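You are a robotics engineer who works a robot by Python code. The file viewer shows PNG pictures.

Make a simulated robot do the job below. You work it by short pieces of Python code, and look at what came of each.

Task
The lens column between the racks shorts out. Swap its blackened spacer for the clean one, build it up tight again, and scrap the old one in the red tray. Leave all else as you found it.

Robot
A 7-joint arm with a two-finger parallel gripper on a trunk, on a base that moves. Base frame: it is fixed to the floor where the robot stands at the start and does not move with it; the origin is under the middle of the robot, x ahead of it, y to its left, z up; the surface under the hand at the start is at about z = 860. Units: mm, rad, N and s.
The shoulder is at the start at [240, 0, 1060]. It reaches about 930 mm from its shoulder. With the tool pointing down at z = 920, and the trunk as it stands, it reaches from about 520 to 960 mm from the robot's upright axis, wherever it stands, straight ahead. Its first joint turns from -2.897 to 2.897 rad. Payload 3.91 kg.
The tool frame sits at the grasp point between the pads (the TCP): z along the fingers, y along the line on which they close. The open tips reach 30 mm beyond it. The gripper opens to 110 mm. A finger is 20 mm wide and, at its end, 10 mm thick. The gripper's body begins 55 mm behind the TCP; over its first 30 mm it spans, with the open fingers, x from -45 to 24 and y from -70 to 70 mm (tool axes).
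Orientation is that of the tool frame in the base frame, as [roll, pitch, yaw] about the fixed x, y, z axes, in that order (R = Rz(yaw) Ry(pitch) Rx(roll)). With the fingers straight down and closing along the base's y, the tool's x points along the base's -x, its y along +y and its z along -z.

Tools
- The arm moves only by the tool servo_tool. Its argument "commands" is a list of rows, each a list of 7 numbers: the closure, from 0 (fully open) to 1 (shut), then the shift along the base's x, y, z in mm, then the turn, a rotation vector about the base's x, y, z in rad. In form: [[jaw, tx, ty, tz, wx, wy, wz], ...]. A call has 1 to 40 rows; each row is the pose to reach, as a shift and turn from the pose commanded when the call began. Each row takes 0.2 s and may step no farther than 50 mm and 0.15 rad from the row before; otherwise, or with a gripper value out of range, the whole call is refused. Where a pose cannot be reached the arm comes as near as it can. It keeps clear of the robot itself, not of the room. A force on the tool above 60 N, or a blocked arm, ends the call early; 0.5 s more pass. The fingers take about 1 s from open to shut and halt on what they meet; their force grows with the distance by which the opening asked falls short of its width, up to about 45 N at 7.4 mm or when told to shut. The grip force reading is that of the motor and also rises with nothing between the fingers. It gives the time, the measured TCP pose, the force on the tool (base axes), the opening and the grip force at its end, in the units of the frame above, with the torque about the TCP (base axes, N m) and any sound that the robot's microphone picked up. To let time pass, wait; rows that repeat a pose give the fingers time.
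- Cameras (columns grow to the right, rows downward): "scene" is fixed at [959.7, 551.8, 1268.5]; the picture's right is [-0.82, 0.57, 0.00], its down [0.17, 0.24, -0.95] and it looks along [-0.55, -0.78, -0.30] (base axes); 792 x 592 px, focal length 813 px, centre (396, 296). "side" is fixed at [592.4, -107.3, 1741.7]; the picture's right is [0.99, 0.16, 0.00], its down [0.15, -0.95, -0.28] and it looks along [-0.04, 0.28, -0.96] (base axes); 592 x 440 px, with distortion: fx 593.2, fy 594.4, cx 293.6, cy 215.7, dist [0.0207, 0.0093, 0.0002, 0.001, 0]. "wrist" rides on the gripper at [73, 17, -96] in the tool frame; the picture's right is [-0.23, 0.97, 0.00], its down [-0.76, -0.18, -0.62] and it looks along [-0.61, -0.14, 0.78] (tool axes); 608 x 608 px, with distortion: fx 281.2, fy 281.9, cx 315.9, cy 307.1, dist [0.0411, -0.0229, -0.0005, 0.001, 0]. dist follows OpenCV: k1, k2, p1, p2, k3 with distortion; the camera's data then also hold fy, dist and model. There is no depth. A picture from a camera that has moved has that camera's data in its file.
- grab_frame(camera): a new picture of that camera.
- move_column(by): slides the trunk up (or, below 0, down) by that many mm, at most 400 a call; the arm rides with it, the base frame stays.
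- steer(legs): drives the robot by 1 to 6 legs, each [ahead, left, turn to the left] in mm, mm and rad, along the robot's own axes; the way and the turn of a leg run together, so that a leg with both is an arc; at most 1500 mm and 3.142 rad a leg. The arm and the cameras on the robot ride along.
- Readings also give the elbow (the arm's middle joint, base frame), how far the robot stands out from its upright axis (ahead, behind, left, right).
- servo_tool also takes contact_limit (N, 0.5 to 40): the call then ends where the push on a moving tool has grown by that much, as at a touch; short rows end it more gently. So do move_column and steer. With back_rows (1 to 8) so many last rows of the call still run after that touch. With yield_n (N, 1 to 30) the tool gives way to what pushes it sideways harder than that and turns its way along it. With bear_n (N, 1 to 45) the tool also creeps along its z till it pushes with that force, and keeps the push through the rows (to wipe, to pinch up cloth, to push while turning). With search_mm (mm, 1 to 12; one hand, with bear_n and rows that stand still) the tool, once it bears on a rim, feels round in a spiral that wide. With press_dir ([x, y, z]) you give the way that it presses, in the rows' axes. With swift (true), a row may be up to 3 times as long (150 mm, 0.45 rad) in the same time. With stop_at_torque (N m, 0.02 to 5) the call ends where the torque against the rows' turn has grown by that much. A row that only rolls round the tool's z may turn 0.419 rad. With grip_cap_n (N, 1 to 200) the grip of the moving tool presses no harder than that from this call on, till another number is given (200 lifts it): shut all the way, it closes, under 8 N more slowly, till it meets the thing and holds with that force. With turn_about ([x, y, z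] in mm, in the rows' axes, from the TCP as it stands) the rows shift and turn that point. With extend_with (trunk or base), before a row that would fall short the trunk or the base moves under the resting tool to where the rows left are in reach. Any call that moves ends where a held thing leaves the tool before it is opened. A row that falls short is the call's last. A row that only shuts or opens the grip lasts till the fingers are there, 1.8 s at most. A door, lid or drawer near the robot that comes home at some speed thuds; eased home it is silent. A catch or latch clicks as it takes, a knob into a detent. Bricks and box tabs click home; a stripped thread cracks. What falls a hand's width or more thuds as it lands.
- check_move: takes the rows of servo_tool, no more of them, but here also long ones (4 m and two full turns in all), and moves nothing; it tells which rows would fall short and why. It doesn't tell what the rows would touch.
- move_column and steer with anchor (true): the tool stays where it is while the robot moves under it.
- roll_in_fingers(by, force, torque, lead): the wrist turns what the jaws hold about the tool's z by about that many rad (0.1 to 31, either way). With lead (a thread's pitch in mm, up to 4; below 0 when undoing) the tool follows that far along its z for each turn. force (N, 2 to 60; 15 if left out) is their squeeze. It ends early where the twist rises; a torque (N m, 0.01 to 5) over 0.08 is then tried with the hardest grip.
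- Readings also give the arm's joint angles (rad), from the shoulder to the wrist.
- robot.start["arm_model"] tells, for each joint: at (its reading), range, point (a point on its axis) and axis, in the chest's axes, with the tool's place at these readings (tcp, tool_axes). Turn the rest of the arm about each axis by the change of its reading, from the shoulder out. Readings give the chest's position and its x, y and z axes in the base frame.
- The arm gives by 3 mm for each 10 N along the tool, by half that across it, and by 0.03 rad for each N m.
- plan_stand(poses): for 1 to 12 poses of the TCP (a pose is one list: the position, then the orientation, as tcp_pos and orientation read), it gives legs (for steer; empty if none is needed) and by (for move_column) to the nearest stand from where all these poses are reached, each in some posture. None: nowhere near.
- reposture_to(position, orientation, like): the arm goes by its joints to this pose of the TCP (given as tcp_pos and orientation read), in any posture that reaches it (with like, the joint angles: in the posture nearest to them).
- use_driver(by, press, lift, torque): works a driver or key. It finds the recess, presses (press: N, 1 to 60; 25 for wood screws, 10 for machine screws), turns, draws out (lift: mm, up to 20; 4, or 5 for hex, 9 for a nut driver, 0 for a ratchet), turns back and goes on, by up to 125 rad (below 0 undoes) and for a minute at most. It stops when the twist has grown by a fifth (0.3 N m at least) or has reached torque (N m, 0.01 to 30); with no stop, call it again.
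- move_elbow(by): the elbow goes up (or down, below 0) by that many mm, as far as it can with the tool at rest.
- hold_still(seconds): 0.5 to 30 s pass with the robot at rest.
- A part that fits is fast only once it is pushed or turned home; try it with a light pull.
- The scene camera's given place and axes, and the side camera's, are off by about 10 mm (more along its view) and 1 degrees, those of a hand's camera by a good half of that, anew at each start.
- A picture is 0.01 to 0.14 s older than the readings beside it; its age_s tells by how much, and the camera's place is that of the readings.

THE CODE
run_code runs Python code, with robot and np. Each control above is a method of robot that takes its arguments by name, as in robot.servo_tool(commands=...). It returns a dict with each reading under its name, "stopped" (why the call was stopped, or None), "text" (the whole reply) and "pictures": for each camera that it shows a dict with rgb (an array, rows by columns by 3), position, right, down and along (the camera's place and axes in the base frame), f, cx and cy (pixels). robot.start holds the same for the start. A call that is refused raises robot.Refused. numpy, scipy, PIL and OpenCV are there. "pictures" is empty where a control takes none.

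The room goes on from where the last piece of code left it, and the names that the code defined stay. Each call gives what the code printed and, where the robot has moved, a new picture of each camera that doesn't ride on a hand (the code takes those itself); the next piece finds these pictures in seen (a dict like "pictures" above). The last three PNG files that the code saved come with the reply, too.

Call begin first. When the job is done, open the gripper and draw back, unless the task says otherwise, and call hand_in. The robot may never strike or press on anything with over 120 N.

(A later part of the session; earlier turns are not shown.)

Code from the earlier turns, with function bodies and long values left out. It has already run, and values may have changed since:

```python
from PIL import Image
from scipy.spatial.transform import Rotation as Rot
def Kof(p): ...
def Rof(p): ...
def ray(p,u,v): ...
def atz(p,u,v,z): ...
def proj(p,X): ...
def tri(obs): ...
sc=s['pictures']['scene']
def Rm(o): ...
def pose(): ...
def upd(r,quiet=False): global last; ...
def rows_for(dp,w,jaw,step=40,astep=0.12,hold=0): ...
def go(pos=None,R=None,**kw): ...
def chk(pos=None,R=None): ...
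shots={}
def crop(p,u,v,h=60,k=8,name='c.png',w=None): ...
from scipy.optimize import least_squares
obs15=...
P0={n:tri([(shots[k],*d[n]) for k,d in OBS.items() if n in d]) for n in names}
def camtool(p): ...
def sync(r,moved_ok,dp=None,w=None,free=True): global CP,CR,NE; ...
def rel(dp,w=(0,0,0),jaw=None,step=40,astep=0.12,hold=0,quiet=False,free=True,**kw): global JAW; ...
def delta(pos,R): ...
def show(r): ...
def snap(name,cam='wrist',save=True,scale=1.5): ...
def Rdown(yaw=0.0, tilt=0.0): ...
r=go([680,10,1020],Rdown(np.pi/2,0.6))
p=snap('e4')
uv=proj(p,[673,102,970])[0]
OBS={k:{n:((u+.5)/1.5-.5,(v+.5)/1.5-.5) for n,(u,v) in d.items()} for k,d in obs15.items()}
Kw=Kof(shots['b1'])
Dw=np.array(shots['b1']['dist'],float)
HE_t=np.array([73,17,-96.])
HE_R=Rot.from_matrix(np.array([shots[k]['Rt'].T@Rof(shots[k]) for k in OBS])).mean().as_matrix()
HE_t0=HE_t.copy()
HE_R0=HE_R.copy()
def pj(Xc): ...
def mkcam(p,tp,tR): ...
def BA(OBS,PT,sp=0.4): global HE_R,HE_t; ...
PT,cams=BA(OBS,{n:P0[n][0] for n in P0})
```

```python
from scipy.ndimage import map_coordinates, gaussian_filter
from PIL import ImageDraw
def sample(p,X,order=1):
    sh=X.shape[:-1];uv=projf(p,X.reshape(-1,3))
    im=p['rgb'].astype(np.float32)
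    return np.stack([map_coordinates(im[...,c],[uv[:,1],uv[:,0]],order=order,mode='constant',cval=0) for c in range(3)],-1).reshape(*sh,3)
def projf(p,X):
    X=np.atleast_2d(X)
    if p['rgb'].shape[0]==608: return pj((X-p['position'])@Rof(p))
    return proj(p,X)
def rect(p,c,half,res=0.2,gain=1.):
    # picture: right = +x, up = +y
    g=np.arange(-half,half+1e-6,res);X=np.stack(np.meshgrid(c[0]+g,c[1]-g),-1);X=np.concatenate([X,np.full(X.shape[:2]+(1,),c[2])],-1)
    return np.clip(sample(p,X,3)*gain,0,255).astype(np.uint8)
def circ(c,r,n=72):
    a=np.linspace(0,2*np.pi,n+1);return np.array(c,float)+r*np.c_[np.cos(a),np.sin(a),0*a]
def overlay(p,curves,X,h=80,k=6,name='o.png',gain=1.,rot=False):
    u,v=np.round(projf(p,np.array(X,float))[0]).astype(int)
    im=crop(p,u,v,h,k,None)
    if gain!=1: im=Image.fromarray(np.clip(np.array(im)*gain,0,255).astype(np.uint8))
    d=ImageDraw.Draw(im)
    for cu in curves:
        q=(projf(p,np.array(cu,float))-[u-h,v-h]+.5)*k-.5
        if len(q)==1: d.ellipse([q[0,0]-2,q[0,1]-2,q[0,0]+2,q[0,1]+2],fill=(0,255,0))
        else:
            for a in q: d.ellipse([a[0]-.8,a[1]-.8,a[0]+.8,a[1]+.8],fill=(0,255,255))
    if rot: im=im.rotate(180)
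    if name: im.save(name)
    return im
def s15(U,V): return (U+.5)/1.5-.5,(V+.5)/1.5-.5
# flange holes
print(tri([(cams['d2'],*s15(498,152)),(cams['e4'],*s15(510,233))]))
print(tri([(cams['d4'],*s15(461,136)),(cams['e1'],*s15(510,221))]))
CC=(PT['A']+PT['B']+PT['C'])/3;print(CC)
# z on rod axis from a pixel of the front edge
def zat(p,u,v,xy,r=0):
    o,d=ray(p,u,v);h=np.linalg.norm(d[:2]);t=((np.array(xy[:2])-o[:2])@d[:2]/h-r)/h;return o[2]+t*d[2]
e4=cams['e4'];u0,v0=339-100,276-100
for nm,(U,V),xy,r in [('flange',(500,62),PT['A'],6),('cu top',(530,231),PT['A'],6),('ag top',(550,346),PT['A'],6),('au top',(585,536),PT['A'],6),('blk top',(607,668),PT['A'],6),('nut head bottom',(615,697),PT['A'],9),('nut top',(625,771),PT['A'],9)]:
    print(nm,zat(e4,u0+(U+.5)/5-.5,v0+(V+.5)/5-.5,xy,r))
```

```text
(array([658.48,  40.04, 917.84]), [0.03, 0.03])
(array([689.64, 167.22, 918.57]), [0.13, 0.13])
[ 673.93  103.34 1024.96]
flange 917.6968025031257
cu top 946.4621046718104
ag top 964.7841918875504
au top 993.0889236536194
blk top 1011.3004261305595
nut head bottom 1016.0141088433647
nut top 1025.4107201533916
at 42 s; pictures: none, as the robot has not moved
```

```python
def fitcircle(p,c,r,dr=2.0,sign=0,n=48,arc=None,iters=3,fixr=False,chan=None):
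    c=np.array(c,float).copy()
    for it in range(iters):
        a=np.linspace(0,2*np.pi,n,endpoint=False) if arc is None else np.linspace(arc[0],arc[1],n)
        rs=np.arange(max(r-dr,0.1),r+dr,0.05);U=np.c_[np.cos(a),np.sin(a),0*a]
        I=sample(p,c+U[:,None,:]*rs[None,:,None])
        I=gaussian_filter(I,[0,5,0],mode='nearest');G=np.gradient(I,axis=1)
        g=np.linalg.norm(G,axis=-1) if sign==0 else sign*(G.mean(-1) if chan is None else G@np.array(chan))
        j=g.argmax(1);gm=g.max(1);ok=(j>2)&(j<len(rs)-3)&(gm>0.25*np.median(gm))
        if ok.sum()<n*0.4: return None
        Q=c[:2]+U[ok,:2]*rs[j[ok]][:,None]
        if fixr: so=least_squares(lambda x:np.linalg.norm(Q-x[:2],axis=1)-r,c[:2],loss='cauchy',f_scale=0.25)
        else:
            so=least_squares(lambda x:np.linalg.norm(Q-x[:2],axis=1)-x[2],np.r_[c[:2],r],loss='cauchy',f_scale=0.25); r=so.x[2]
        c[:2]=so.x[:2];dr=max(dr*0.7,1.2)
    return c,r,(np.abs(so.fun)<0.4).sum()/n
# gripper mask (for any opening): polygon of the body, fingers by colour
def free_px(p,X,r):
    q=projf(p,circ(X,r,12));Xc=(np.array(X)-p['position'])@Rof(p)
    if Xc[2]<20 or np.hypot(Xc[0],Xc[1])/Xc[2]>1.35: return False
    if (q<3).any() or (q>604).any(): return False
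    if (q[:,1]>398-(q[:,0]-90)*(398-328)/(560-90)-2).any(): return False
    col=p['rgb'][q[:,1].round().astype(int),q[:,0].round().astype(int)].astype(float)
    if ((col[:,2]>col[:,1]*1.12+3)&(col[:,0]>col[:,1]*1.1+2)).any(): return False
    return True
def hidden(p,X,m=4):
    o=p['position']
    for z,rr in[(946,38),(965,38),(993,38),(1011,38),(1025,39),(918,76),(900,76)]:
        if z>X[2]+1 and z<o[2]:
            q=X+(o-X)*(z-X[2])/(o[2]-X[2])
            if np.hypot(*(q-CC)[:2])<rr+m: return True
    return False
for i in range(16):
    a=np.radians(8.8+22.5*i);PT['H%d'%i]=np.array([CC[0]+65.3*np.cos(a),CC[1]+65.3*np.sin(a),918.2])
RAD={n:(3.9 if n[0]=='H' else 3.5) for n in PT};RAD.update(A=9,B=9,C=9,T=6.5)
def detect(p,ns,dr=2.0,verbose=False):
    out={}
    for n in ns:
        X=PT[n]
        if not free_px(p,X,RAD[n]+1) or (n not in 'ABCT' and hidden(p,X,5)): continue
        f=fitcircle(p,X,RAD[n],dr=dr,sign=1 if n[0]=='H' else 0)
        if f is None: continue
        if verbose: print(n,f[0]-X,'%.2f %.2f'%f[1:])
        if f[2]>0.65 and abs(f[1]-RAD[n])<0.7 and np.linalg.norm(f[0]-X)<dr+0.5: out[n]=tuple(projf(p,f[0])[0])
    return out
detect(cams['d3'],PT,verbose=True);print();detect(cams['b2'],PT,verbose=True)
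Image.fromarray(np.hstack([rect(cams['d3'],[CC[0],CC[1],1025],45,0.15),rect(cams['d4'],[CC[0],CC[1],1025],45,0.15)])).save('r.png')
```

```text
A [-0.39  0.42  0.  ] 8.73 0.90
B [-0.22  0.47  0.  ] 8.66 0.81
C [0.25 0.42 0.  ] 8.88 0.73
D1 [0.08 0.14 0.  ] 3.43 0.92
D2 [0.06 0.5  0.  ] 3.33 0.65
S1 [-0.08 -0.19  0.  ] 3.29 0.73
S3 [0.26 0.09 0.  ] 3.54 1.00
S4 [-0.42  0.13  0.  ] 3.33 0.81
T [-0.58  0.28  0.  ] 7.06 0.94
H0 [0.   0.57 0.  ] 4.08 1.00
H1 [-0.06  0.5   0.  ] 4.07 1.00
H2 [0.   0.36 0.  ] 4.06 1.00
H3 [-0.1   0.29  0.  ] 3.98 1.00
H11 [0.2  0.21 0.  ] 3.92 1.00
H12 [0.25 0.44 0.  ] 4.00 0.77
H13 [0.22 0.43 0.  ] 4.10 0.69
H14 [0.32 0.64 0.  ] 4.27 0.60
H15 [0.06 0.54 0.  ] 4.18 1.00

A [ 0.56 -0.13  0.  ] 8.64 1.00
B [ 0.29 -0.02  0.  ] 8.70 0.90
C [ 0.34 -0.07  0.  ] 8.52 0.81
D1 [-0.28  0.38  0.  ] 3.27 0.71
G1 [ 0.02 -0.35  0.  ] 3.13 0.96
G2 [ 0.04 -1.04  0.  ] 3.04 0.62
S1 [ 0.07 -0.11  0.  ] 3.38 0.96
S2 [0.28 0.66 0.  ] 3.10 0.88
T [ 0.72 -0.39  0.  ] 7.12 0.98
H3 [-0.07  0.14  0.  ] 4.01 1.00
H4 [-0.03  0.22  0.  ] 4.04 1.00
H5 [-0.05  0.15  0.  ] 4.01 1.00
H6 [-0.03  0.12  0.  ] 4.03 1.00
H7 [0.02 0.02 0.  ] 4.08 1.00
H8 [-0.06  0.11  0.  ] 4.11 0.85
H9 [-0.01  0.19  0.  ] 4.01 0.75
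H10 [-0.    0.06  0.  ] 3.93 0.83
H11 [-0.06  0.09  0.  ] 3.90 1.00
H12 [0.05 0.37 0.  ] 3.72 0.90
at 42 s; pictures: r.png
```

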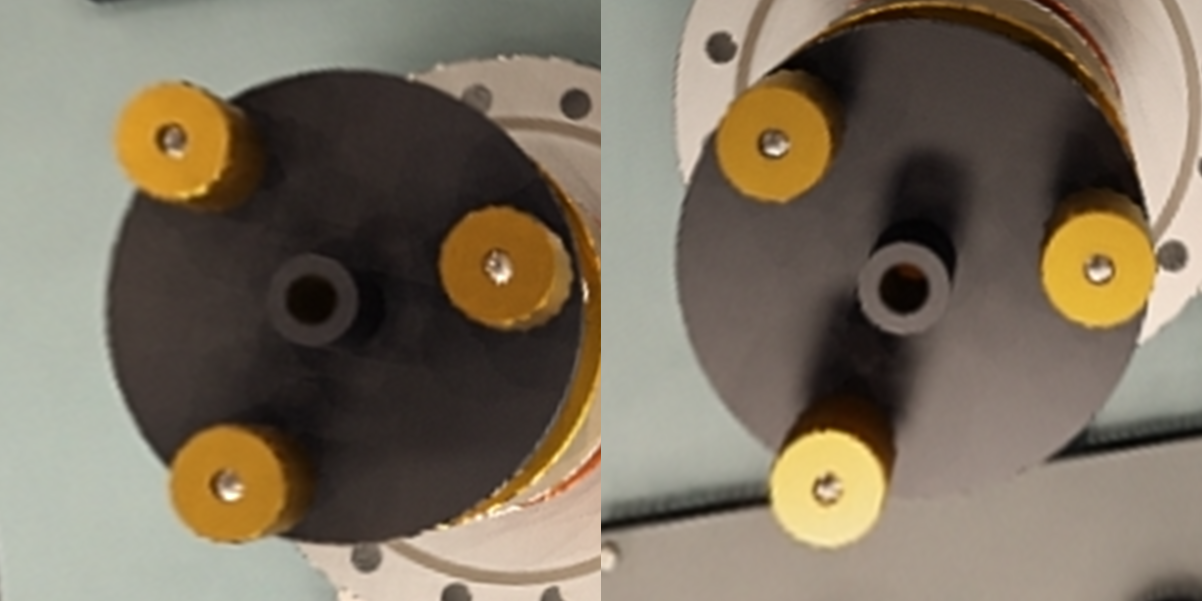

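```python
RAD.update({n:4.0 for n in PT if n[0]=='H'});RAD.update({n:3.3 for n in PT if n[0] in 'SDG'});RAD.update(A=8.7,B=8.7,C=8.7,T=7.0)
def pnp(p,ob,tp0,tR0,sp=0.25,st=1.0,sr=0.3):
    P=np.array([PT[n] for n in ob]);uv=np.array(list(ob.values()))
    def f(v):
        tp=tp0+v[:3];tR=Rot.from_rotvec(v[3:]/100).as_matrix()@tR0
        return np.r_[((pj((P-(tp+tR@HE_t))@(tR@HE_R))-uv)/sp).ravel(),v[:3]/st,v[3:]/sr]
    so=least_squares(f,np.zeros(6),loss='soft_l1',f_scale=1.5);v=so.x
    q=mkcam(p,tp0+v[:3],Rot.from_rotvec(v[3:]/100).as_matrix()@tR0);q['rms']=np.sqrt((so.fun[:-6]**2).mean())*sp;q['n']=len(ob)
    q['sd']=np.sqrt(np.diag(np.linalg.inv(so.jac.T@so.jac)))
    return q
def locate(p,ns=None,tp0=None,tR0=None,**kw):
    ns=ns or [n for n in PT if n not in 'ABCT']
    tp0=p['tcp'] if tp0 is None else tp0; tR0=p['Rt'] if tR0 is None else tR0
    q=mkcam(p,tp0,tR0);q['n']=0;q['rms']=0
    for dr in(2.8,1.6):
        ob=detect(q,ns,dr=dr)
        if len(ob)>=1: q=pnp(p,ob,tp0,tR0,**kw)
    return q
for k in ['d1','e0','e2','e3','w0']:
    cams[k]=locate(shots[k],list(PT)); print(k,cams[k]['n'],cams[k]['rms'])
for it in range(2):
    O2={k:detect(cams[k],PT,dr=1.8) for k in cams}
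    for k in OBS:
        for n in OBS[k]:
            if n not in O2[k] and n not in 'ABCT': O2[k][n]=OBS[k][n]
    O2={k:v for k,v in O2.items() if len(v)>=3}
    PTn,camsn=BA(O2,PT,sp=0.25);PT.update(PTn);cams.update(camsn)
for n in PT: print(n,PT[n])
```

```text
d1 19 0.24403587266312374
e0 17 0.1340578473877034
e2 17 0.30305069794262757
e3 16 0.2828346542846031
w0 14 0.2182083163805576
HE [ 72.2   16.74 -98.6 ] [ 0.08 -0.36  0.1 ] sd [0.4  0.38 1.41 0.09 0.14 0.15]
b1 18 dv [-0.07  0.26  0.8  -0.    0.1   0.25] rms 0.20 max 0.82 vs cmd 
b2 20 dv [-0.29  0.12 -0.43  0.01 -0.09  0.13] rms 0.09 max 0.28 vs cmd 
b3 19 dv [-0.14  0.59  0.19  0.19  0.18  0.04] rms 0.11 max 0.27 vs cmd 
d2 17 dv [-1.19  0.12  0.73  0.02  0.02 -0.21] rms 0.13 max 0.43 vs cmd 
d3 17 dv [ 0.25 -0.17  0.29  0.08 -0.   -0.02] rms 0.11 max 0.38 vs cmd 
d4 18 dv [-0.34  0.06  0.09  0.16 -0.11 -0.2 ] rms 0.09 max 0.25 vs cmd 
c1 11 dv [-0.49  0.3   1.17 -0.26 -0.07 -0.09] rms 0.19 max 0.57 vs cmd 
c2 8 dv [ 0.1  -0.27 -0.32 -0.06 -0.06 -0.12] rms 0.12 max 0.35 vs cmd 
c3 7 dv [ 0.48  0.5  -0.07 -0.05  0.01 -0.06] rms 0.16 max 0.40 vs cmd 
a1 21 dv [ 0.75 -0.63 -0.45  0.08 -0.1   0.3 ] rms 0.22 max 0.84 vs cmd 
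a2 9 dv [-0.33 -0.57 -0.92 -0.04 -0.06  0.07] rms 0.19 max 0.55 vs cmd 
e1 16 dv [-0.36 -0.57 -0.42 -0.07  0.04  0.05] rms 0.31 max 1.60 vs cmd [ 1.21  0.66 -1.03]
e4 16 dv [-0.09 -0.52 -0.08  0.12  0.2  -0.02] rms 0.14 max 0.30 vs cmd [0.   0.48 0.02]
d1 19 dv [ 0.95 -0.57 -0.45 -0.1   0.03 -0.02] rms 0.14 max 0.51 vs cmd 
e0 17 dv [ 0.59  0.8  -0.55 -0.16 -0.07  0.04] rms 0.10 max 0.21 vs cmd [-0.96  1.06 -1.07]
e2 17 dv [-0.35 -0.19  1.47  0.04 -0.02  0.11] rms 0.11 max 0.30 vs cmd [-0.17 -1.   -0.33]
e3 16 dv [ 0.59  0.89  0.21 -0.19 -0.01  0.01] rms 0.13 max 0.26 vs cmd [0.49 0.16 0.57]
w0 13 dv [-0.03 -0.05 -0.75 -0.08  0.05 -0.17] rms 0.11 max 0.29 vs cmd 
HE [ 72.12  16.79 -98.43] [ 0.1  -0.38  0.12] sd [0.39 0.38 1.38 0.08 0.14 0.14]
b1 18 dv [-0.12  0.2   0.85  0.01  0.05  0.28] rms 0.19 max 0.89 vs cmd 
b2 20 dv [-0.36  0.13 -0.38 -0.01 -0.13  0.11] rms 0.10 max 0.30 vs cmd 
b3 19 dv [-0.27  0.64  0.26  0.17  0.11  0.02] rms 0.09 max 0.26 vs cmd 
d2 18 dv [-1.18  0.16  0.7  -0.01  0.02 -0.26] rms 0.14 max 0.35 vs cmd 
d3 17 dv [ 0.3  -0.2   0.32  0.09  0.06 -0.06] rms 0.09 max 0.32 vs cmd 
d4 18 dv [-0.34  0.04  0.1   0.13 -0.1  -0.18] rms 0.10 max 0.32 vs cmd 
c1 11 dv [-0.41  0.28  1.15 -0.24 -0.08 -0.07] rms 0.19 max 0.57 vs cmd 
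c2 8 dv [ 0.14 -0.35 -0.29 -0.02 -0.06 -0.07] rms 0.11 max 0.31 vs cmd 
c3 7 dv [ 0.53  0.5  -0.06 -0.03  0.01 -0.04] rms 0.16 max 0.33 vs cmd 
a1 21 dv [ 0.73 -0.54 -0.37  0.06 -0.12  0.28] rms 0.21 max 0.83 vs cmd 
a2 10 dv [-0.14 -0.62 -1.36 -0.03  0.04  0.03] rms 0.11 max 0.23 vs cmd 
e1 16 dv [-0.52 -0.51 -0.38  0.04 -0.    0.2 ] rms 0.08 max 0.17 vs cmd [ 1.06  0.72 -0.99]
e4 16 dv [-0.2  -0.43 -0.17 -0.    0.11 -0.03] rms 0.16 max 0.42 vs cmd [-0.11  0.58 -0.08]
d1 19 dv [ 0.97 -0.63 -0.43 -0.08  0.02 -0.03] rms 0.10 max 0.31 vs cmd 
e0 19 dv [ 0.73  0.9  -0.55 -0.23  0.    0.02] rms 0.10 max 0.23 vs cmd [-0.81  1.16 -1.06]
e2 17 dv [-0.36 -0.19  1.44  0.04  0.    0.07] rms 0.08 max 0.18 vs cmd [-0.18 -1.   -0.36]
e3 15 dv [ 0.56  0.84  0.24 -0.18 -0.   -0.  ] rms 0.14 max 0.35 vs cmd [0.47 0.11 0.6 ]
w0 13 dv [-0.01 -0.09 -0.77 -0.07  0.04 -0.13] rms 0.11 max 0.29 vs cmd 
A [ 662.98   75.21 1025.03]
B [ 654.99  126.64 1024.94]
C [ 703.55  107.77 1024.81]
D1 [734.04 256.1  868.1 ]
D2 [530.51 224.64 867.95]
G1 [557.69 -47.84 869.21]
G2 [790.65 -12.43 868.04]
G3 [ 827.68 -247.41  864.38]
S1 [612.78  20.52 869.19]
S2 [590.6  164.51 869.12]
S3 [734.76 186.64 869.  ]
S4 [757.13  42.67 868.78]
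T [ 673.79  103.28 1021.24]
H0 [738.08 113.29 917.99]
H1 [729.39 137.1  917.91]
H2 [712.23 155.78 918.06]
H3 [689.19 166.5  918.1 ]
H4 [663.83 167.61 918.15]
H5 [639.99 158.93 918.14]
H6 [621.3  141.77 918.12]
H7 [610.55 118.7  918.08]
H8 [609.49  93.35 918.06]
H9 [618.13  69.53 918.12]
H10 [635.32  50.81 918.15]
H11 [658.3   40.09 918.12]
H12 [683.74  39.07 918.02]
H13 [707.59  47.72 918.05]
H14 [726.25  64.86 918.13]
H15 [736.94  87.84 918.04]
at 42 s; pictures: none, as the robot has not moved
```

```python
go([660,-110,1010],Rdown(np.pi/2),quiet=True); snap('g1',save=False)
go([660,-60,1090],Rdown(np.pi/2),quiet=True)
go([640,200,1090],Rdown(np.pi/2),quiet=True)
r=go([620,290,975],Rdown(np.pi/2)); print(r['joint angles'],r['elbow']); snap('f1')
r=go([600,350,950],Rdown(np.pi/2)); print(r['joint angles'],r['elbow']); snap('f2')
for k in['g1','f1','f2']:
    cams[k]=locate(shots[k]);print(k,cams[k]['n'],cams[k]['rms'],cams[k]['tp']-shots[k]['cp'])
Image.fromarray(np.hstack([rect(cams['f1'],[618,340,866],125,0.33,2.),rect(cams['c2'],[618,340,866],125,0.33,2.)])).save('r.png')
```

```text
cmd [620.06 290.07 975.08] pos [621.0, 291.2, 976.3] ori [-3.139, -0.002, -1.572] F [0.1, 0.5, -0.3] T [0.02, 0.0, -0.01] open 110.3 gf 0.1 stop None t 47.5
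[-1.592, 1.77, 1.391, 1.824, 1.33, 1.688, 1.307] [269.7, 351.0, 1129.4]
cmd [600.04 350.02 950.16] pos [600.7, 350.4, 952.8] ori [-3.139, -0.002, -1.572] F [0.9, 0.1, -0.5] T [0.0, 0.0, 0.0] open 110.3 gf 0.0 stop None t 48.4
[-1.665, 1.726, 1.431, 1.758, 1.389, 1.676, 1.461] [238.9, 357.6, 1111.2]
g1 2 0.04243487105987306 [-0.19 -0.34  0.08]
f1 3 0.090912140814575 [0.57 1.25 0.9 ]
f2 1 0.01521668250043082 [0.09 0.42 2.18]
at 48 s; pictures: scene, side, f1.png, f2.png, r.png
```

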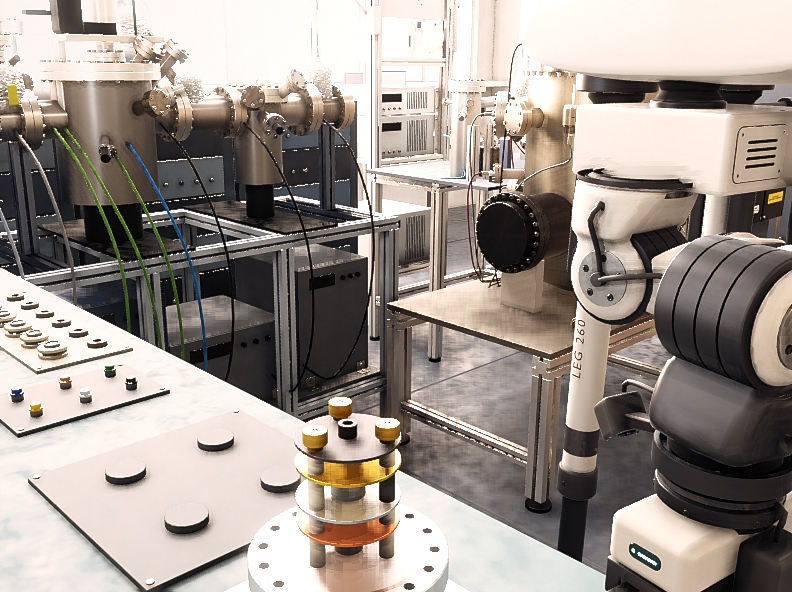

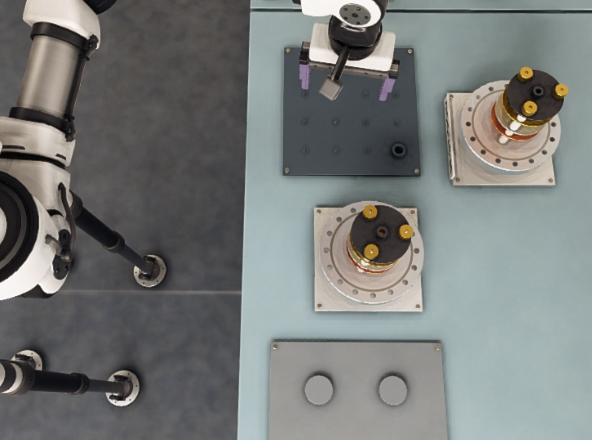

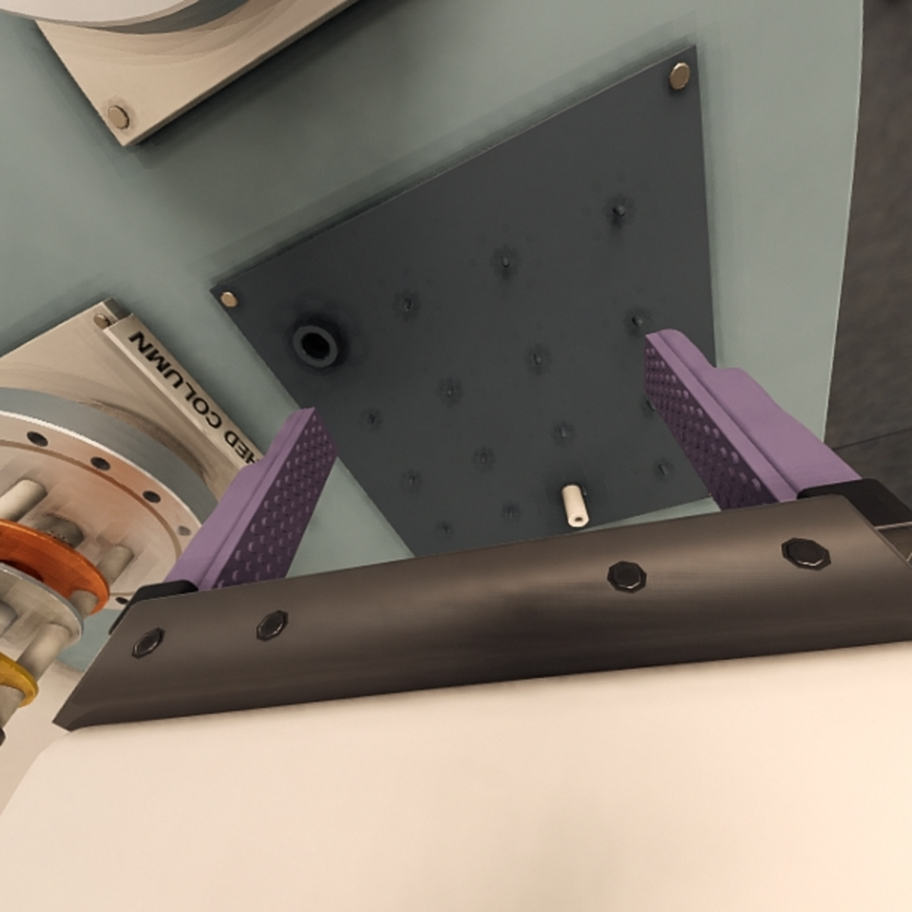

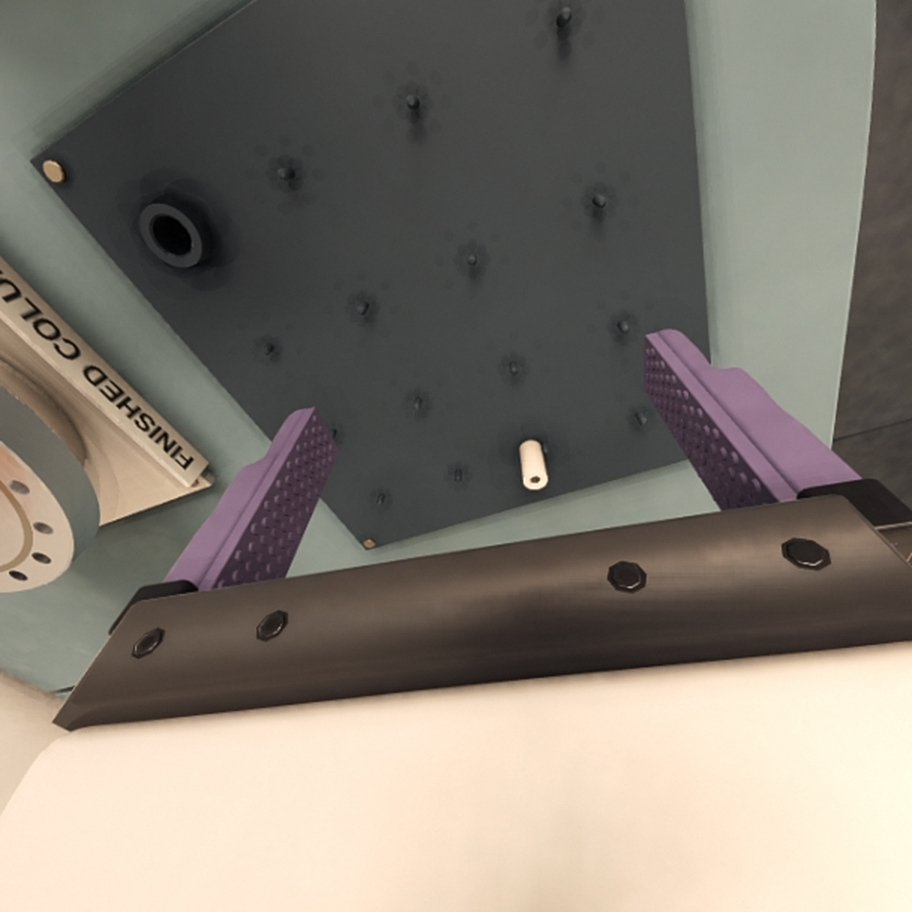

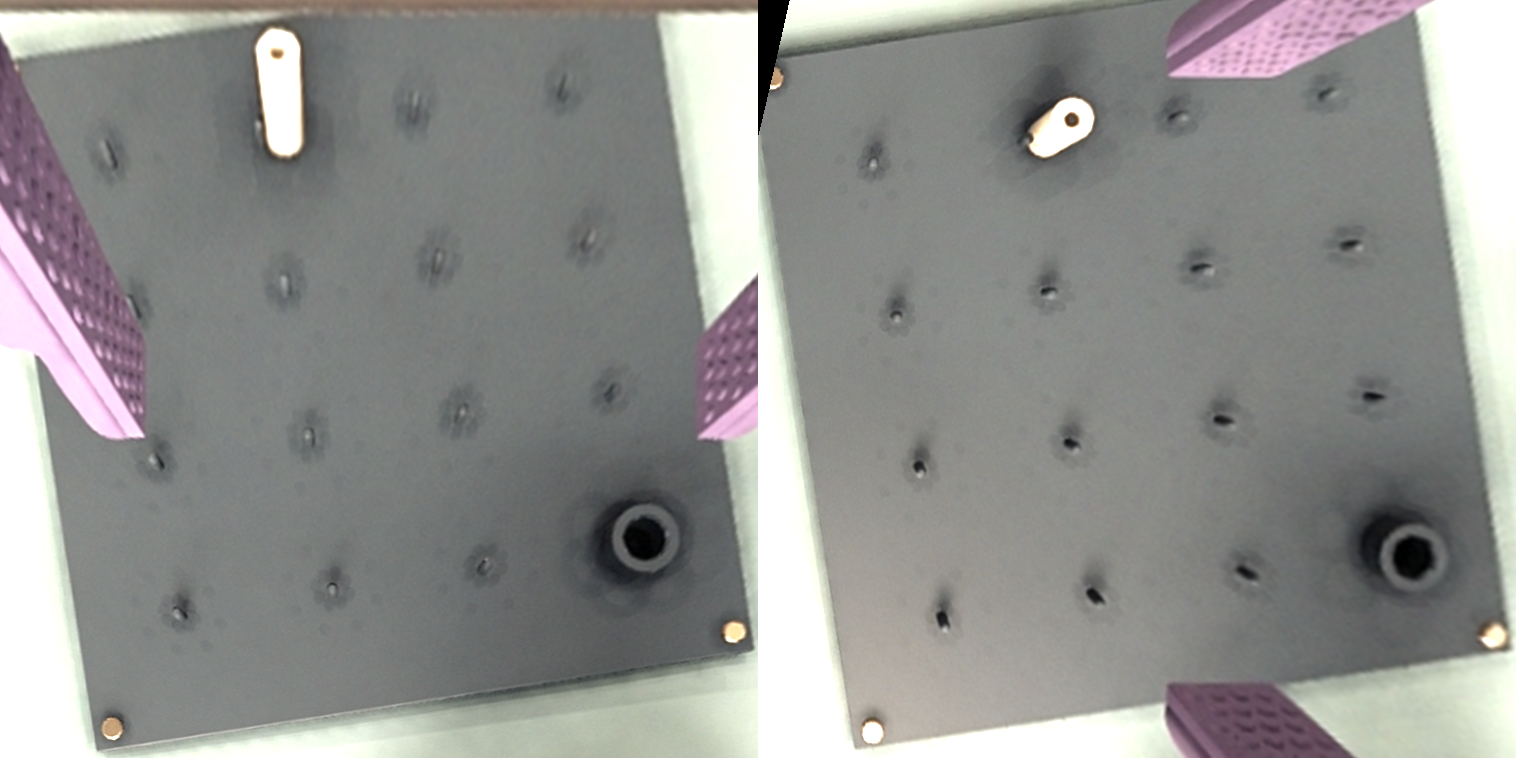

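```python
ex=np.array([np.cos(np.radians(8.8)),np.sin(np.radians(8.8)),0]);ey=np.array([-ex[1],ex[0],0])
P00=np.array([618-125+181*.33,340+125-613*.33,866]);print(P00)
def pin0(i,j): return P00+50.7*(i*ex+j*ey)
def tile(ims,n):
    w,h=ims[0].size;T=Image.new('RGB',(w*n,h*((len(ims)+n-1)//n)))
    for i,m in enumerate(ims): T.paste(m,(i%n*w,i//n*h))
    return T
ims=[]
for k,ij in [('f2',(0,0)),('f2',(1,0)),('f2',(2,0)),('f2',(0,1)),('f2',(1,1)),('f2',(2,1)),('c3',(1,0)),('c3',(2,0)),('c3',(3,1)),('c2',(0,0)),('c2',(1,0)),('c2',(2,0))]:
    X=pin0(*ij);ims.append(overlay(cams[k],[[X],[X+[0,0,6]]],X,h=14,k=10,name=None,gain=2.5))
tile(ims,4).save('t.png')
Image.fromarray(np.hstack([rect(cams['g1'],[693,-147,874],140,0.4),rect(cams['a2'],[693,-147,874],140,0.4)])).save('r.png')
print(tri([(cams['c1'],*s15(645,226)),(cams['c2'],*s15(617,283)),(cams['c3'],*s15(804,20)),(cams['f1'],*s15(578,519)),(cams['f2'],*s15(535,480))]))
```

```text
[552.73 262.71 866.  ]
(array([586.99, 419.24, 892.04]), [0.07, 0.6, 0.53, 0.18, 0.18])
at 48 s; pictures: t.png, r.png
```

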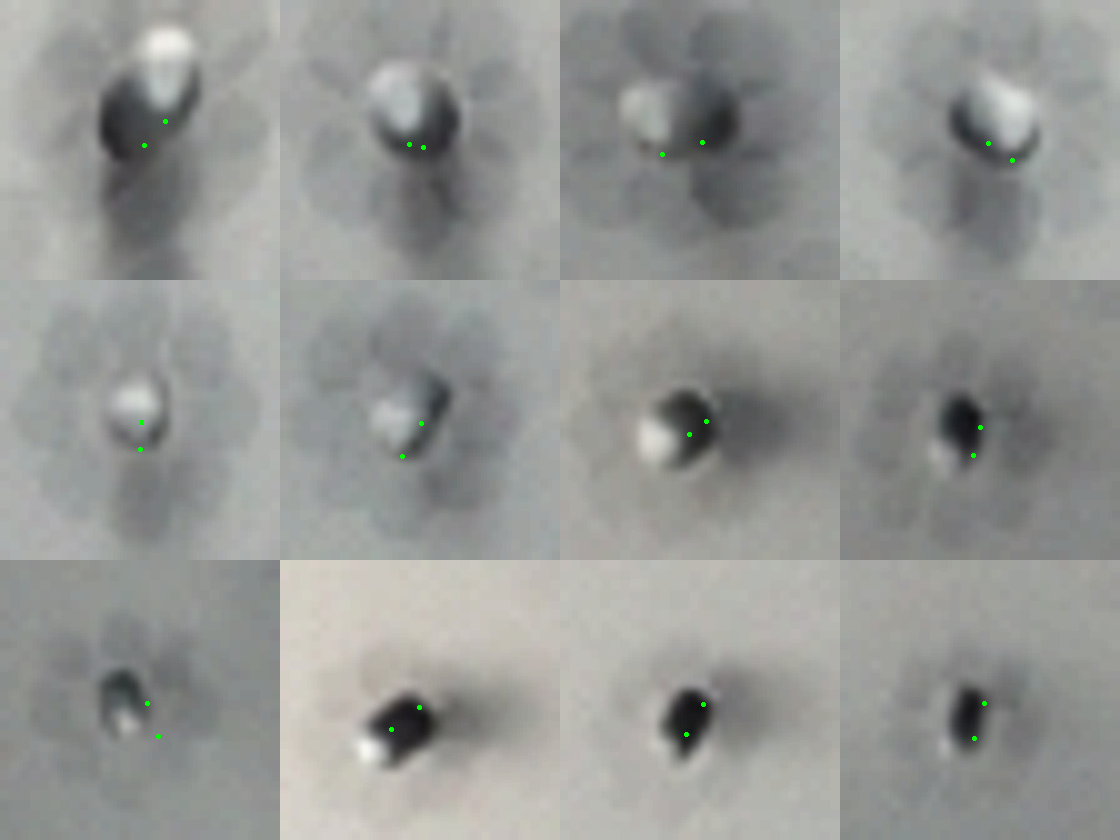

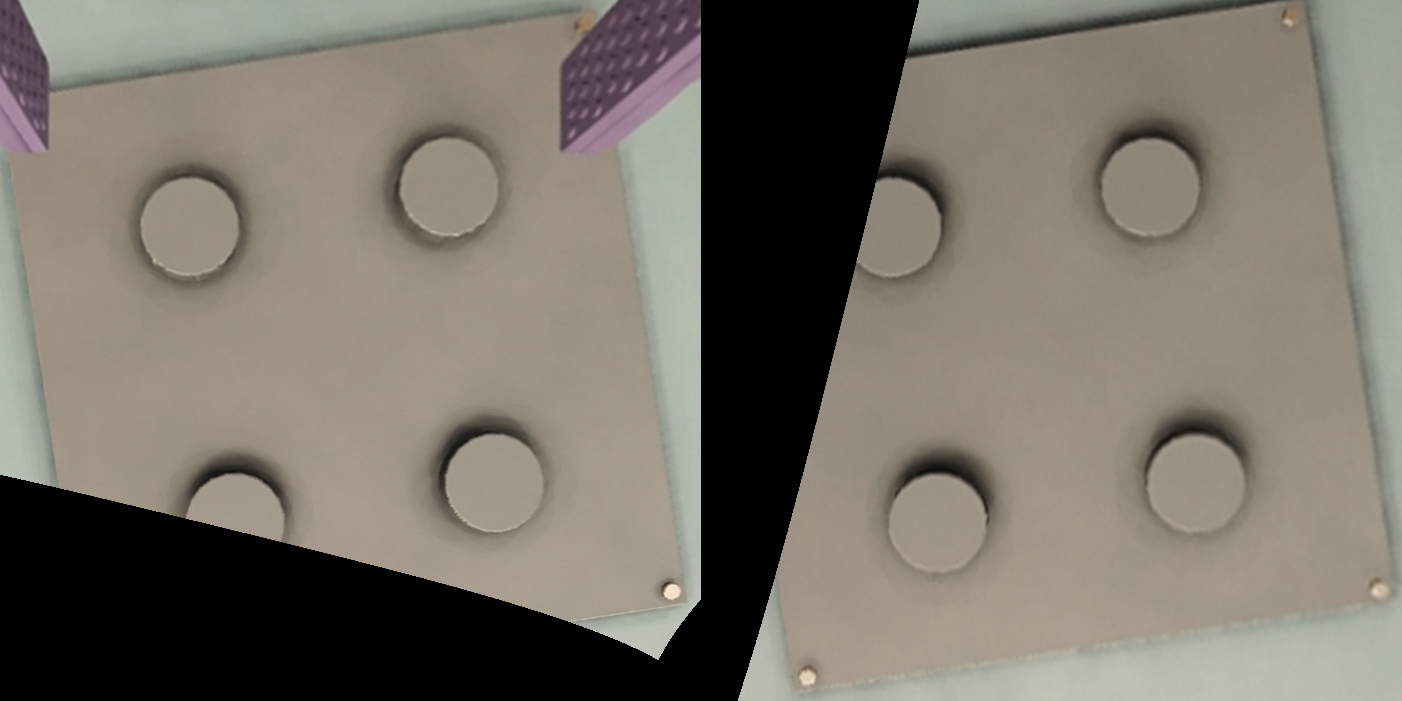

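```python
PT['D3']=PT['D2']+206*ey;PT['D4']=PT['D1']+206*ey
Xk,e=tri([(cams['c3'],*s15(469,398)),(cams['f1'],*s15(315,346)),(cams['f2'],*s15(171,235)),(cams['c2'],*s15(420,488))]);print(Xk,e)
PT['K']=Xk;RAD.update(D3=3.3,D4=3.3,K=6.6)
print(atz(cams['f2'],*s15(369,544),868),atz(cams['c3'],*s15(837,314),868),PT['D4'],atz(cams['c2'],*s15(647,3),868),PT['D3'])
for k in['c3','f1','f2']: print(fitcircle(cams[k],Xk,6.6,sign=1))
PT['P1']=np.array([629,-97.4,874]);PT['P2']=np.array([732.6,-81.8,874]);PT['P3']=np.array([751,-200,874.]);PT['P4']=np.array([647.6,-215.8,874])
RAD.update(P1=20,P2=20,P3=20,P4=20)
for k in['g1','a2','b1']:print(k);detect(cams[k],['P1','P2','P3','P4'],verbose=True)
```

```text
[701.93 284.65 873.5 ] [0.86, 0.37, 0.37, 0.7]
[701.36 470.64 868.  ] [701.31 469.41 868.  ] [702.52 459.67 868.1 ] [498.4  438.97 868.  ] [498.99 428.21 867.95]
(array([701.81, 284.1 , 873.5 ]), np.float64(6.762550408861417), np.float64(0.8958333333333334))
(array([701.82, 284.87, 873.5 ]), np.float64(6.749911127198168), np.float64(0.875))
(array([702.03, 284.55, 873.5 ]), np.float64(6.689615796939598), np.float64(0.8541666666666666))
g1
P1 [-0.26 -0.16  0.  ] 19.65 0.98
P2 [-0.18  0.12  0.  ] 19.62 0.96
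P3 [-0.43 -0.09  0.  ] 19.64 0.98
a2
P2 [0.03 0.05 0.  ] 19.57 0.96
P3 [-0.25 -0.15  0.  ] 19.58 0.83
P4 [-0.04 -0.24  0.  ] 19.65 0.94
b1
P1 [-0.32 -0.61  0.  ] 19.56 0.83
P2 [-0.42 -0.4   0.  ] 19.65 0.75
P3 [-0.75 -0.25  0.  ] 19.46 0.62
P4 [-0.84 -0.3   0.  ] 19.31 0.58
at 48 s; pictures: none, as the robot has not moved
```

```python
PT['D4']=np.array([701.3,469.4,868]);PT['D3']=PT['D2']+PT['D4']-PT['D1'];RAD.update(P1=19.6,P2=19.6,P3=19.6,P4=19.6,K=6.75)
go([610,330,1030],Rdown(np.pi/2),quiet=True);snap('f3',save=False)
go([600,320,1030],Rdown(np.pi),quiet=True);snap('f4',save=False)
go([580,280,960],Rdown(np.pi),quiet=True);snap('f5',save=False)
r=go([600,300,1000],Rdown(1.4*np.pi),quiet=True);snap('f6',save=False);print(r['joint angles'])
go([600,300,1000],Rdown(np.pi),quiet=True)
r=go([610,290,990],Rdown(np.pi/2),jaw=1-12/110);rel([0,0,0],hold=3);snap('h12',scale=1.5)
rel([0,0,0],jaw=1,hold=3);snap('h0')
for k in['f3','f4','f5','f6','h12','h0','f1','f2','g1']:
    cams[k]=locate(shots[k]);print(k,cams[k]['n'],cams[k]['rms'],cams[k]['tp']-shots[k]['cp'])
```

```text
[-1.67, 1.922, 1.44, 1.836, 1.194, 1.599, -1.452]
cmd [610.   289.99 989.95] pos [610.1, 289.8, 988.8] ori [-3.139, 0.002, -1.577] F [0.3, -0.2, -0.3] T [-0.02, 0.0, 0.02] open 12.3 gf 0.1 stop None t 62.3
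cmd [610.01 289.99 989.9 ] pos [610.1, 290.0, 988.6] ori [-3.141, 0.002, -1.575] F [0.7, -1.4, -0.2] T [0.0, -0.01, 0.01] open 12.3 gf 0.2 stop None t 63.1
cmd [610.01 289.99 989.85] pos [610.1, 290.0, 988.6] ori [-3.141, 0.002, -1.575] F [0.3, -0.1, -0.2] T [0.0, -0.03, 0.01] open 0.0 gf 34.9 stop None t 64.5
f3 4 0.08681234106657995 [-0.04 -0.1   2.71]
f4 5 0.14728944207754344 [-0.23 -0.28  0.06]
f5 2 0.030385861161680138 [ 0.93 -2.    1.2 ]
f6 6 0.35142986940161763 [ 0.86  0.01 -0.23]
h12 5 0.10289679964226937 [-0.08  0.42 -0.38]
h0 5 0.10350802566461535 [-0.1   0.4  -0.36]
f1 4 0.11470846717765187 [0.77 1.22 0.91]
f2 3 0.08433757443108132 [0.3  0.75 1.76]
g1 5 0.10963016328545779 [ 0.18 -0.22  0.19]
at 65 s; pictures: scene, side, h12.png, h0.png
```

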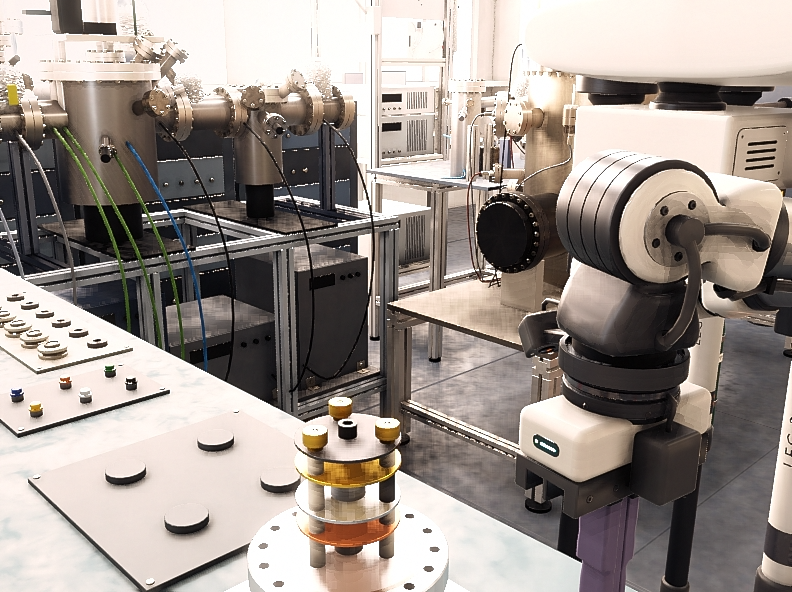

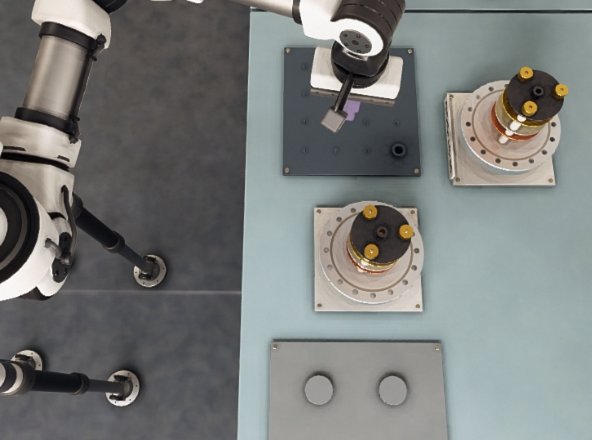

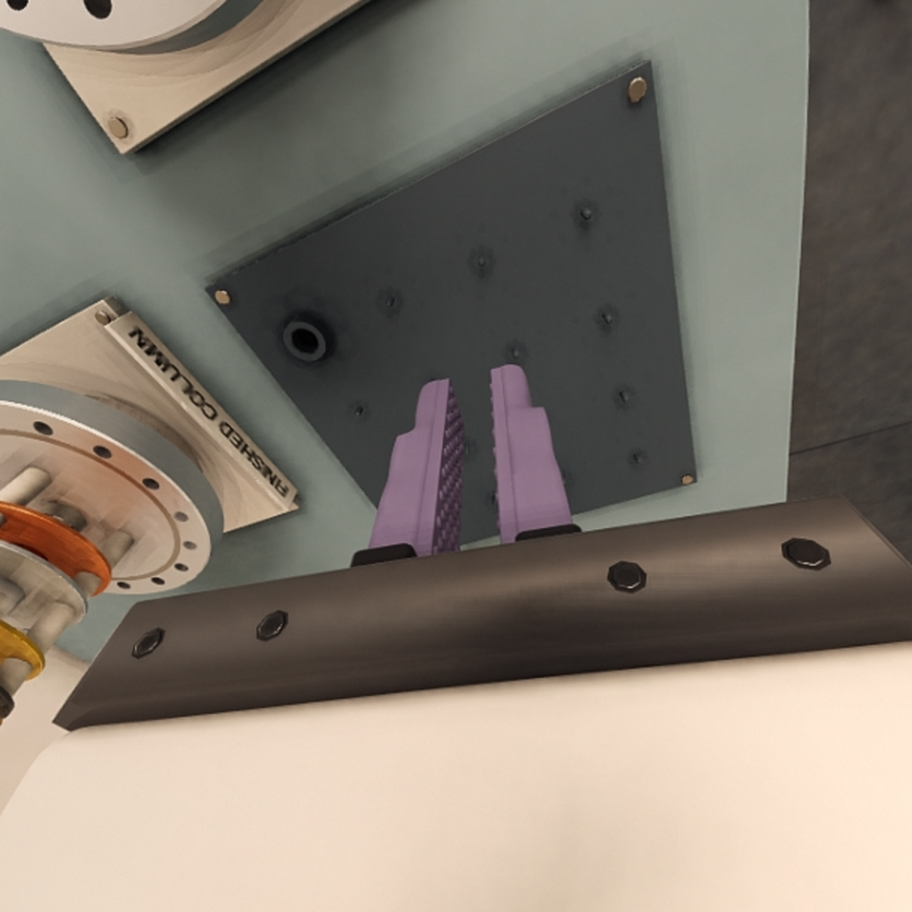

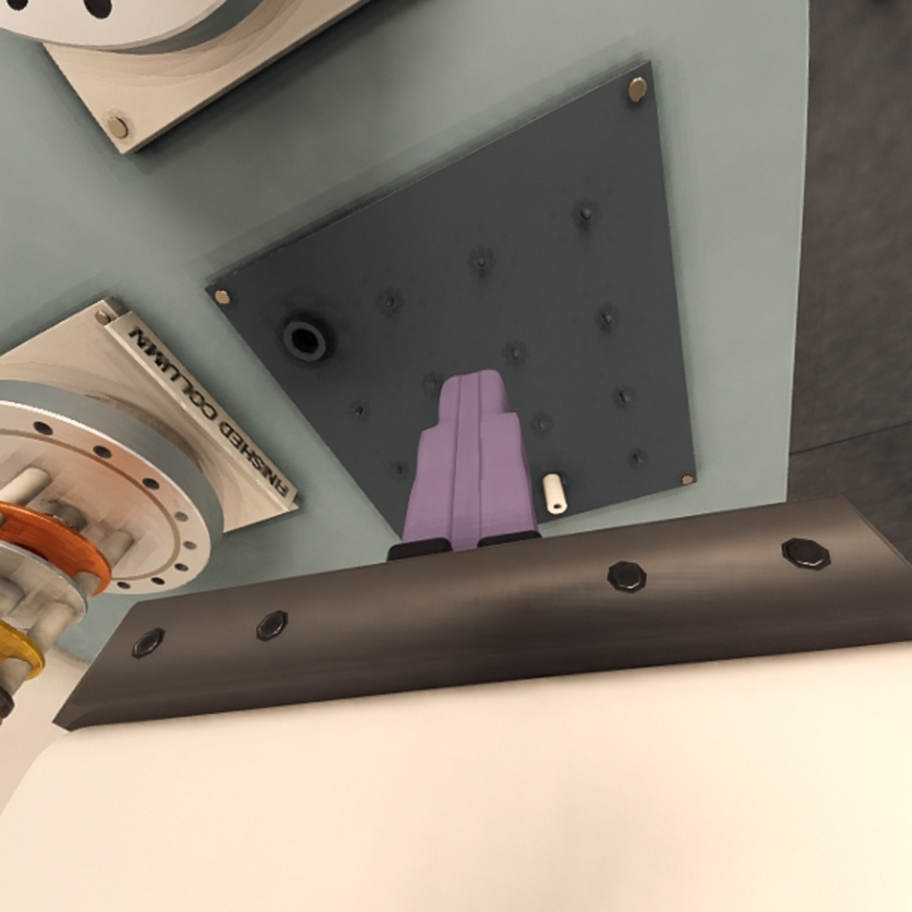

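```python
del cams['h0']
for it in range(2):
    O2={k:detect(cams[k],PT,dr=2.0) for k in cams}
    for k in OBS:
        for n in OBS[k]:
            if n not in O2[k] and n not in 'ABCT': O2[k][n]=OBS[k][n]
    O2={k:v for k,v in O2.items() if len(v)>=2}
    cnt={n:sum(n in v for v in O2.values()) for n in PT}
    O2={k:{n:x for n,x in v.items() if cnt[n]>=2} for k,v in O2.items()}
    import io,contextlib
    b=io.StringIO()
    with contextlib.redirect_stdout(b): PTn,camsn=BA(O2,PT,sp=0.25)
    PT.update(PTn);cams.update(camsn)
print(b.getvalue())
for n in PT:
    if n[0]!='H':print(n,PT[n],cnt[n])
def toolcam(p): return mkcam(p,np.zeros(3),np.eye(3))
ims=[]
for k,op in[('f1',110.3),('h12',12.3)]:
    q=toolcam(shots[k])
    for sg in(-1,1):
        cs=[[[x,sg*op/2,30]] for x in(-10,10)]+[np.c_[np.full(10,10),np.full(10,sg*op/2),np.linspace(0,30,10)]]
        ims.append(overlay(q,cs,[0,sg*op/2,25],h=25,k=10,name=None,gain=1.5))
tile(ims,2).save('t.png')
```

```text
HE [ 72.09  16.96 -98.34] [ 0.09 -0.38  0.13] sd [0.28 0.28 1.3  0.07 0.11 0.11]
b1 21 dv [-0.18  0.23  0.87 -0.02  0.05  0.3 ] rms 0.19 max 0.89 vs cmd 
b2 22 dv [-0.38  0.14 -0.37 -0.03 -0.14  0.07] rms 0.11 max 0.36 vs cmd 
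b3 21 dv [-0.25  0.74  0.27  0.1   0.12 -0.05] rms 0.11 max 0.26 vs cmd 
d2 19 dv [-0.98  0.35  0.83 -0.06  0.01 -0.28] rms 0.29 max 1.55 vs cmd 
d3 20 dv [ 0.34  0.13  0.34  0.12  0.05 -0.06] rms 0.10 max 0.32 vs cmd 
d4 20 dv [-0.52  0.29  0.2   0.13 -0.1  -0.19] rms 0.10 max 0.29 vs cmd 
c1 12 dv [-0.32  0.15  1.34 -0.21 -0.09 -0.11] rms 0.18 max 0.56 vs cmd 
c2 9 dv [ 0.19 -0.48 -0.55 -0.13 -0.09 -0.07] rms 0.13 max 0.28 vs cmd 
c3 9 dv [ 0.57  0.53  0.15 -0.04  0.03 -0.08] rms 0.16 max 0.45 vs cmd 
a1 24 dv [ 0.69 -0.44 -0.42  0.04 -0.12  0.21] rms 0.15 max 0.45 vs cmd 
a2 13 dv [-0.08 -0.78 -1.18 -0.    0.1   0.05] rms 0.12 max 0.27 vs cmd 
e1 16 dv [-0.69 -0.34 -0.32  0.06 -0.02  0.16] rms 0.09 max 0.18 vs cmd [ 0.88  0.89 -0.93]
e4 16 dv [-0.06 -0.29 -0.09 -0.02  0.06 -0.05] rms 0.17 max 0.48 vs cmd [0.04 0.72 0.  ]
d1 20 dv [ 1.05 -0.61 -0.35 -0.1   0.01 -0.08] rms 0.11 max 0.31 vs cmd 
e0 20 dv [ 0.54  1.1  -0.41 -0.2  -0.02  0.01] rms 0.10 max 0.21 vs cmd [-1.01  1.36 -0.93]
e2 20 dv [-0.39  0.16  1.37  0.07 -0.03  0.03] rms 0.12 max 0.39 vs cmd [-0.21 -0.65 -0.43]
e3 16 dv [ 0.74  0.97  0.24 -0.15 -0.02  0.02] rms 0.15 max 0.41 vs cmd [0.65 0.24 0.6 ]
w0 17 dv [ 0.22 -0.05 -1.1  -0.04 -0.01 -0.03] rms 0.11 max 0.25 vs cmd 
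g1 6 dv [-0.44 -1.17 -0.49  0.04  0.31  0.08] rms 0.16 max 0.32 vs cmd [ 0.21 -0.99  0.06]
f1 4 dv [-0.19  0.25 -0.27  0.09  0.05 -0.  ] rms 0.05 max 0.07 vs cmd [0.75 1.38 0.95]
f2 3 dv [-0.11  0.1  -0.59  0.04  0.07 -0.05] rms 0.03 max 0.05 vs cmd [0.55 0.48 2.06]
f3 4 dv [ 0.33 -0.46 -0.13  0.02 -0.04  0.06] rms 0.08 max 0.16 vs cmd [-0.05 -0.09  3.  ]
f4 5 dv [ 0.04 -0.32 -0.3  -0.01 -0.04  0.1 ] rms 0.06 max 0.10 vs cmd [-0.34  0.06  0.08]
f5 2 dv [-0.18 -0.58  0.59 -0.06  0.02  0.01] rms 0.02 max 0.04 vs cmd [ 1.06 -1.72  1.26]
f6 6 dv [ 0.3  -0.12 -0.09  0.03 -0.04 -0.12] rms 0.06 max 0.11 vs cmd [ 0.77  0.17 -0.09]
h12 5 dv [-0.12  0.53  0.98 -0.01 -0.1   0.16] rms 0.06 max 0.14 vs cmd [-0.02  0.54 -0.32]

A [ 662.97   75.37 1025.  ] 11
B [ 655.    126.82 1024.98] 10
C [ 703.56  107.95 1024.83] 10
D1 [734.06 256.24 868.18] 15
D2 [530.68 224.83 868.07] 15
G1 [557.72 -47.62 869.22] 7
G2 [790.61 -12.25 868.27] 11
G3 [ 827.51 -246.77  864.93] 3
S1 [612.8   20.71 869.21] 12
S2 [590.67 164.68 869.21] 15
S3 [734.77 186.76 869.17] 15
S4 [757.09  42.86 868.87] 9
T [ 673.79  103.47 1021.27] 10
D3 [497.63 438.25 867.5 ] 3
D4 [700.58 468.7  869.19] 4
K [701.3  284.62 874.88] 16
P1 [628.84 -97.94 873.85] 9
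P2 [732.57 -81.95 873.7 ] 10
P3 [ 750.91 -200.41  873.01] 3
P4 [ 647.35 -216.67  872.12] 2
at 65 s; pictures: t.png
```

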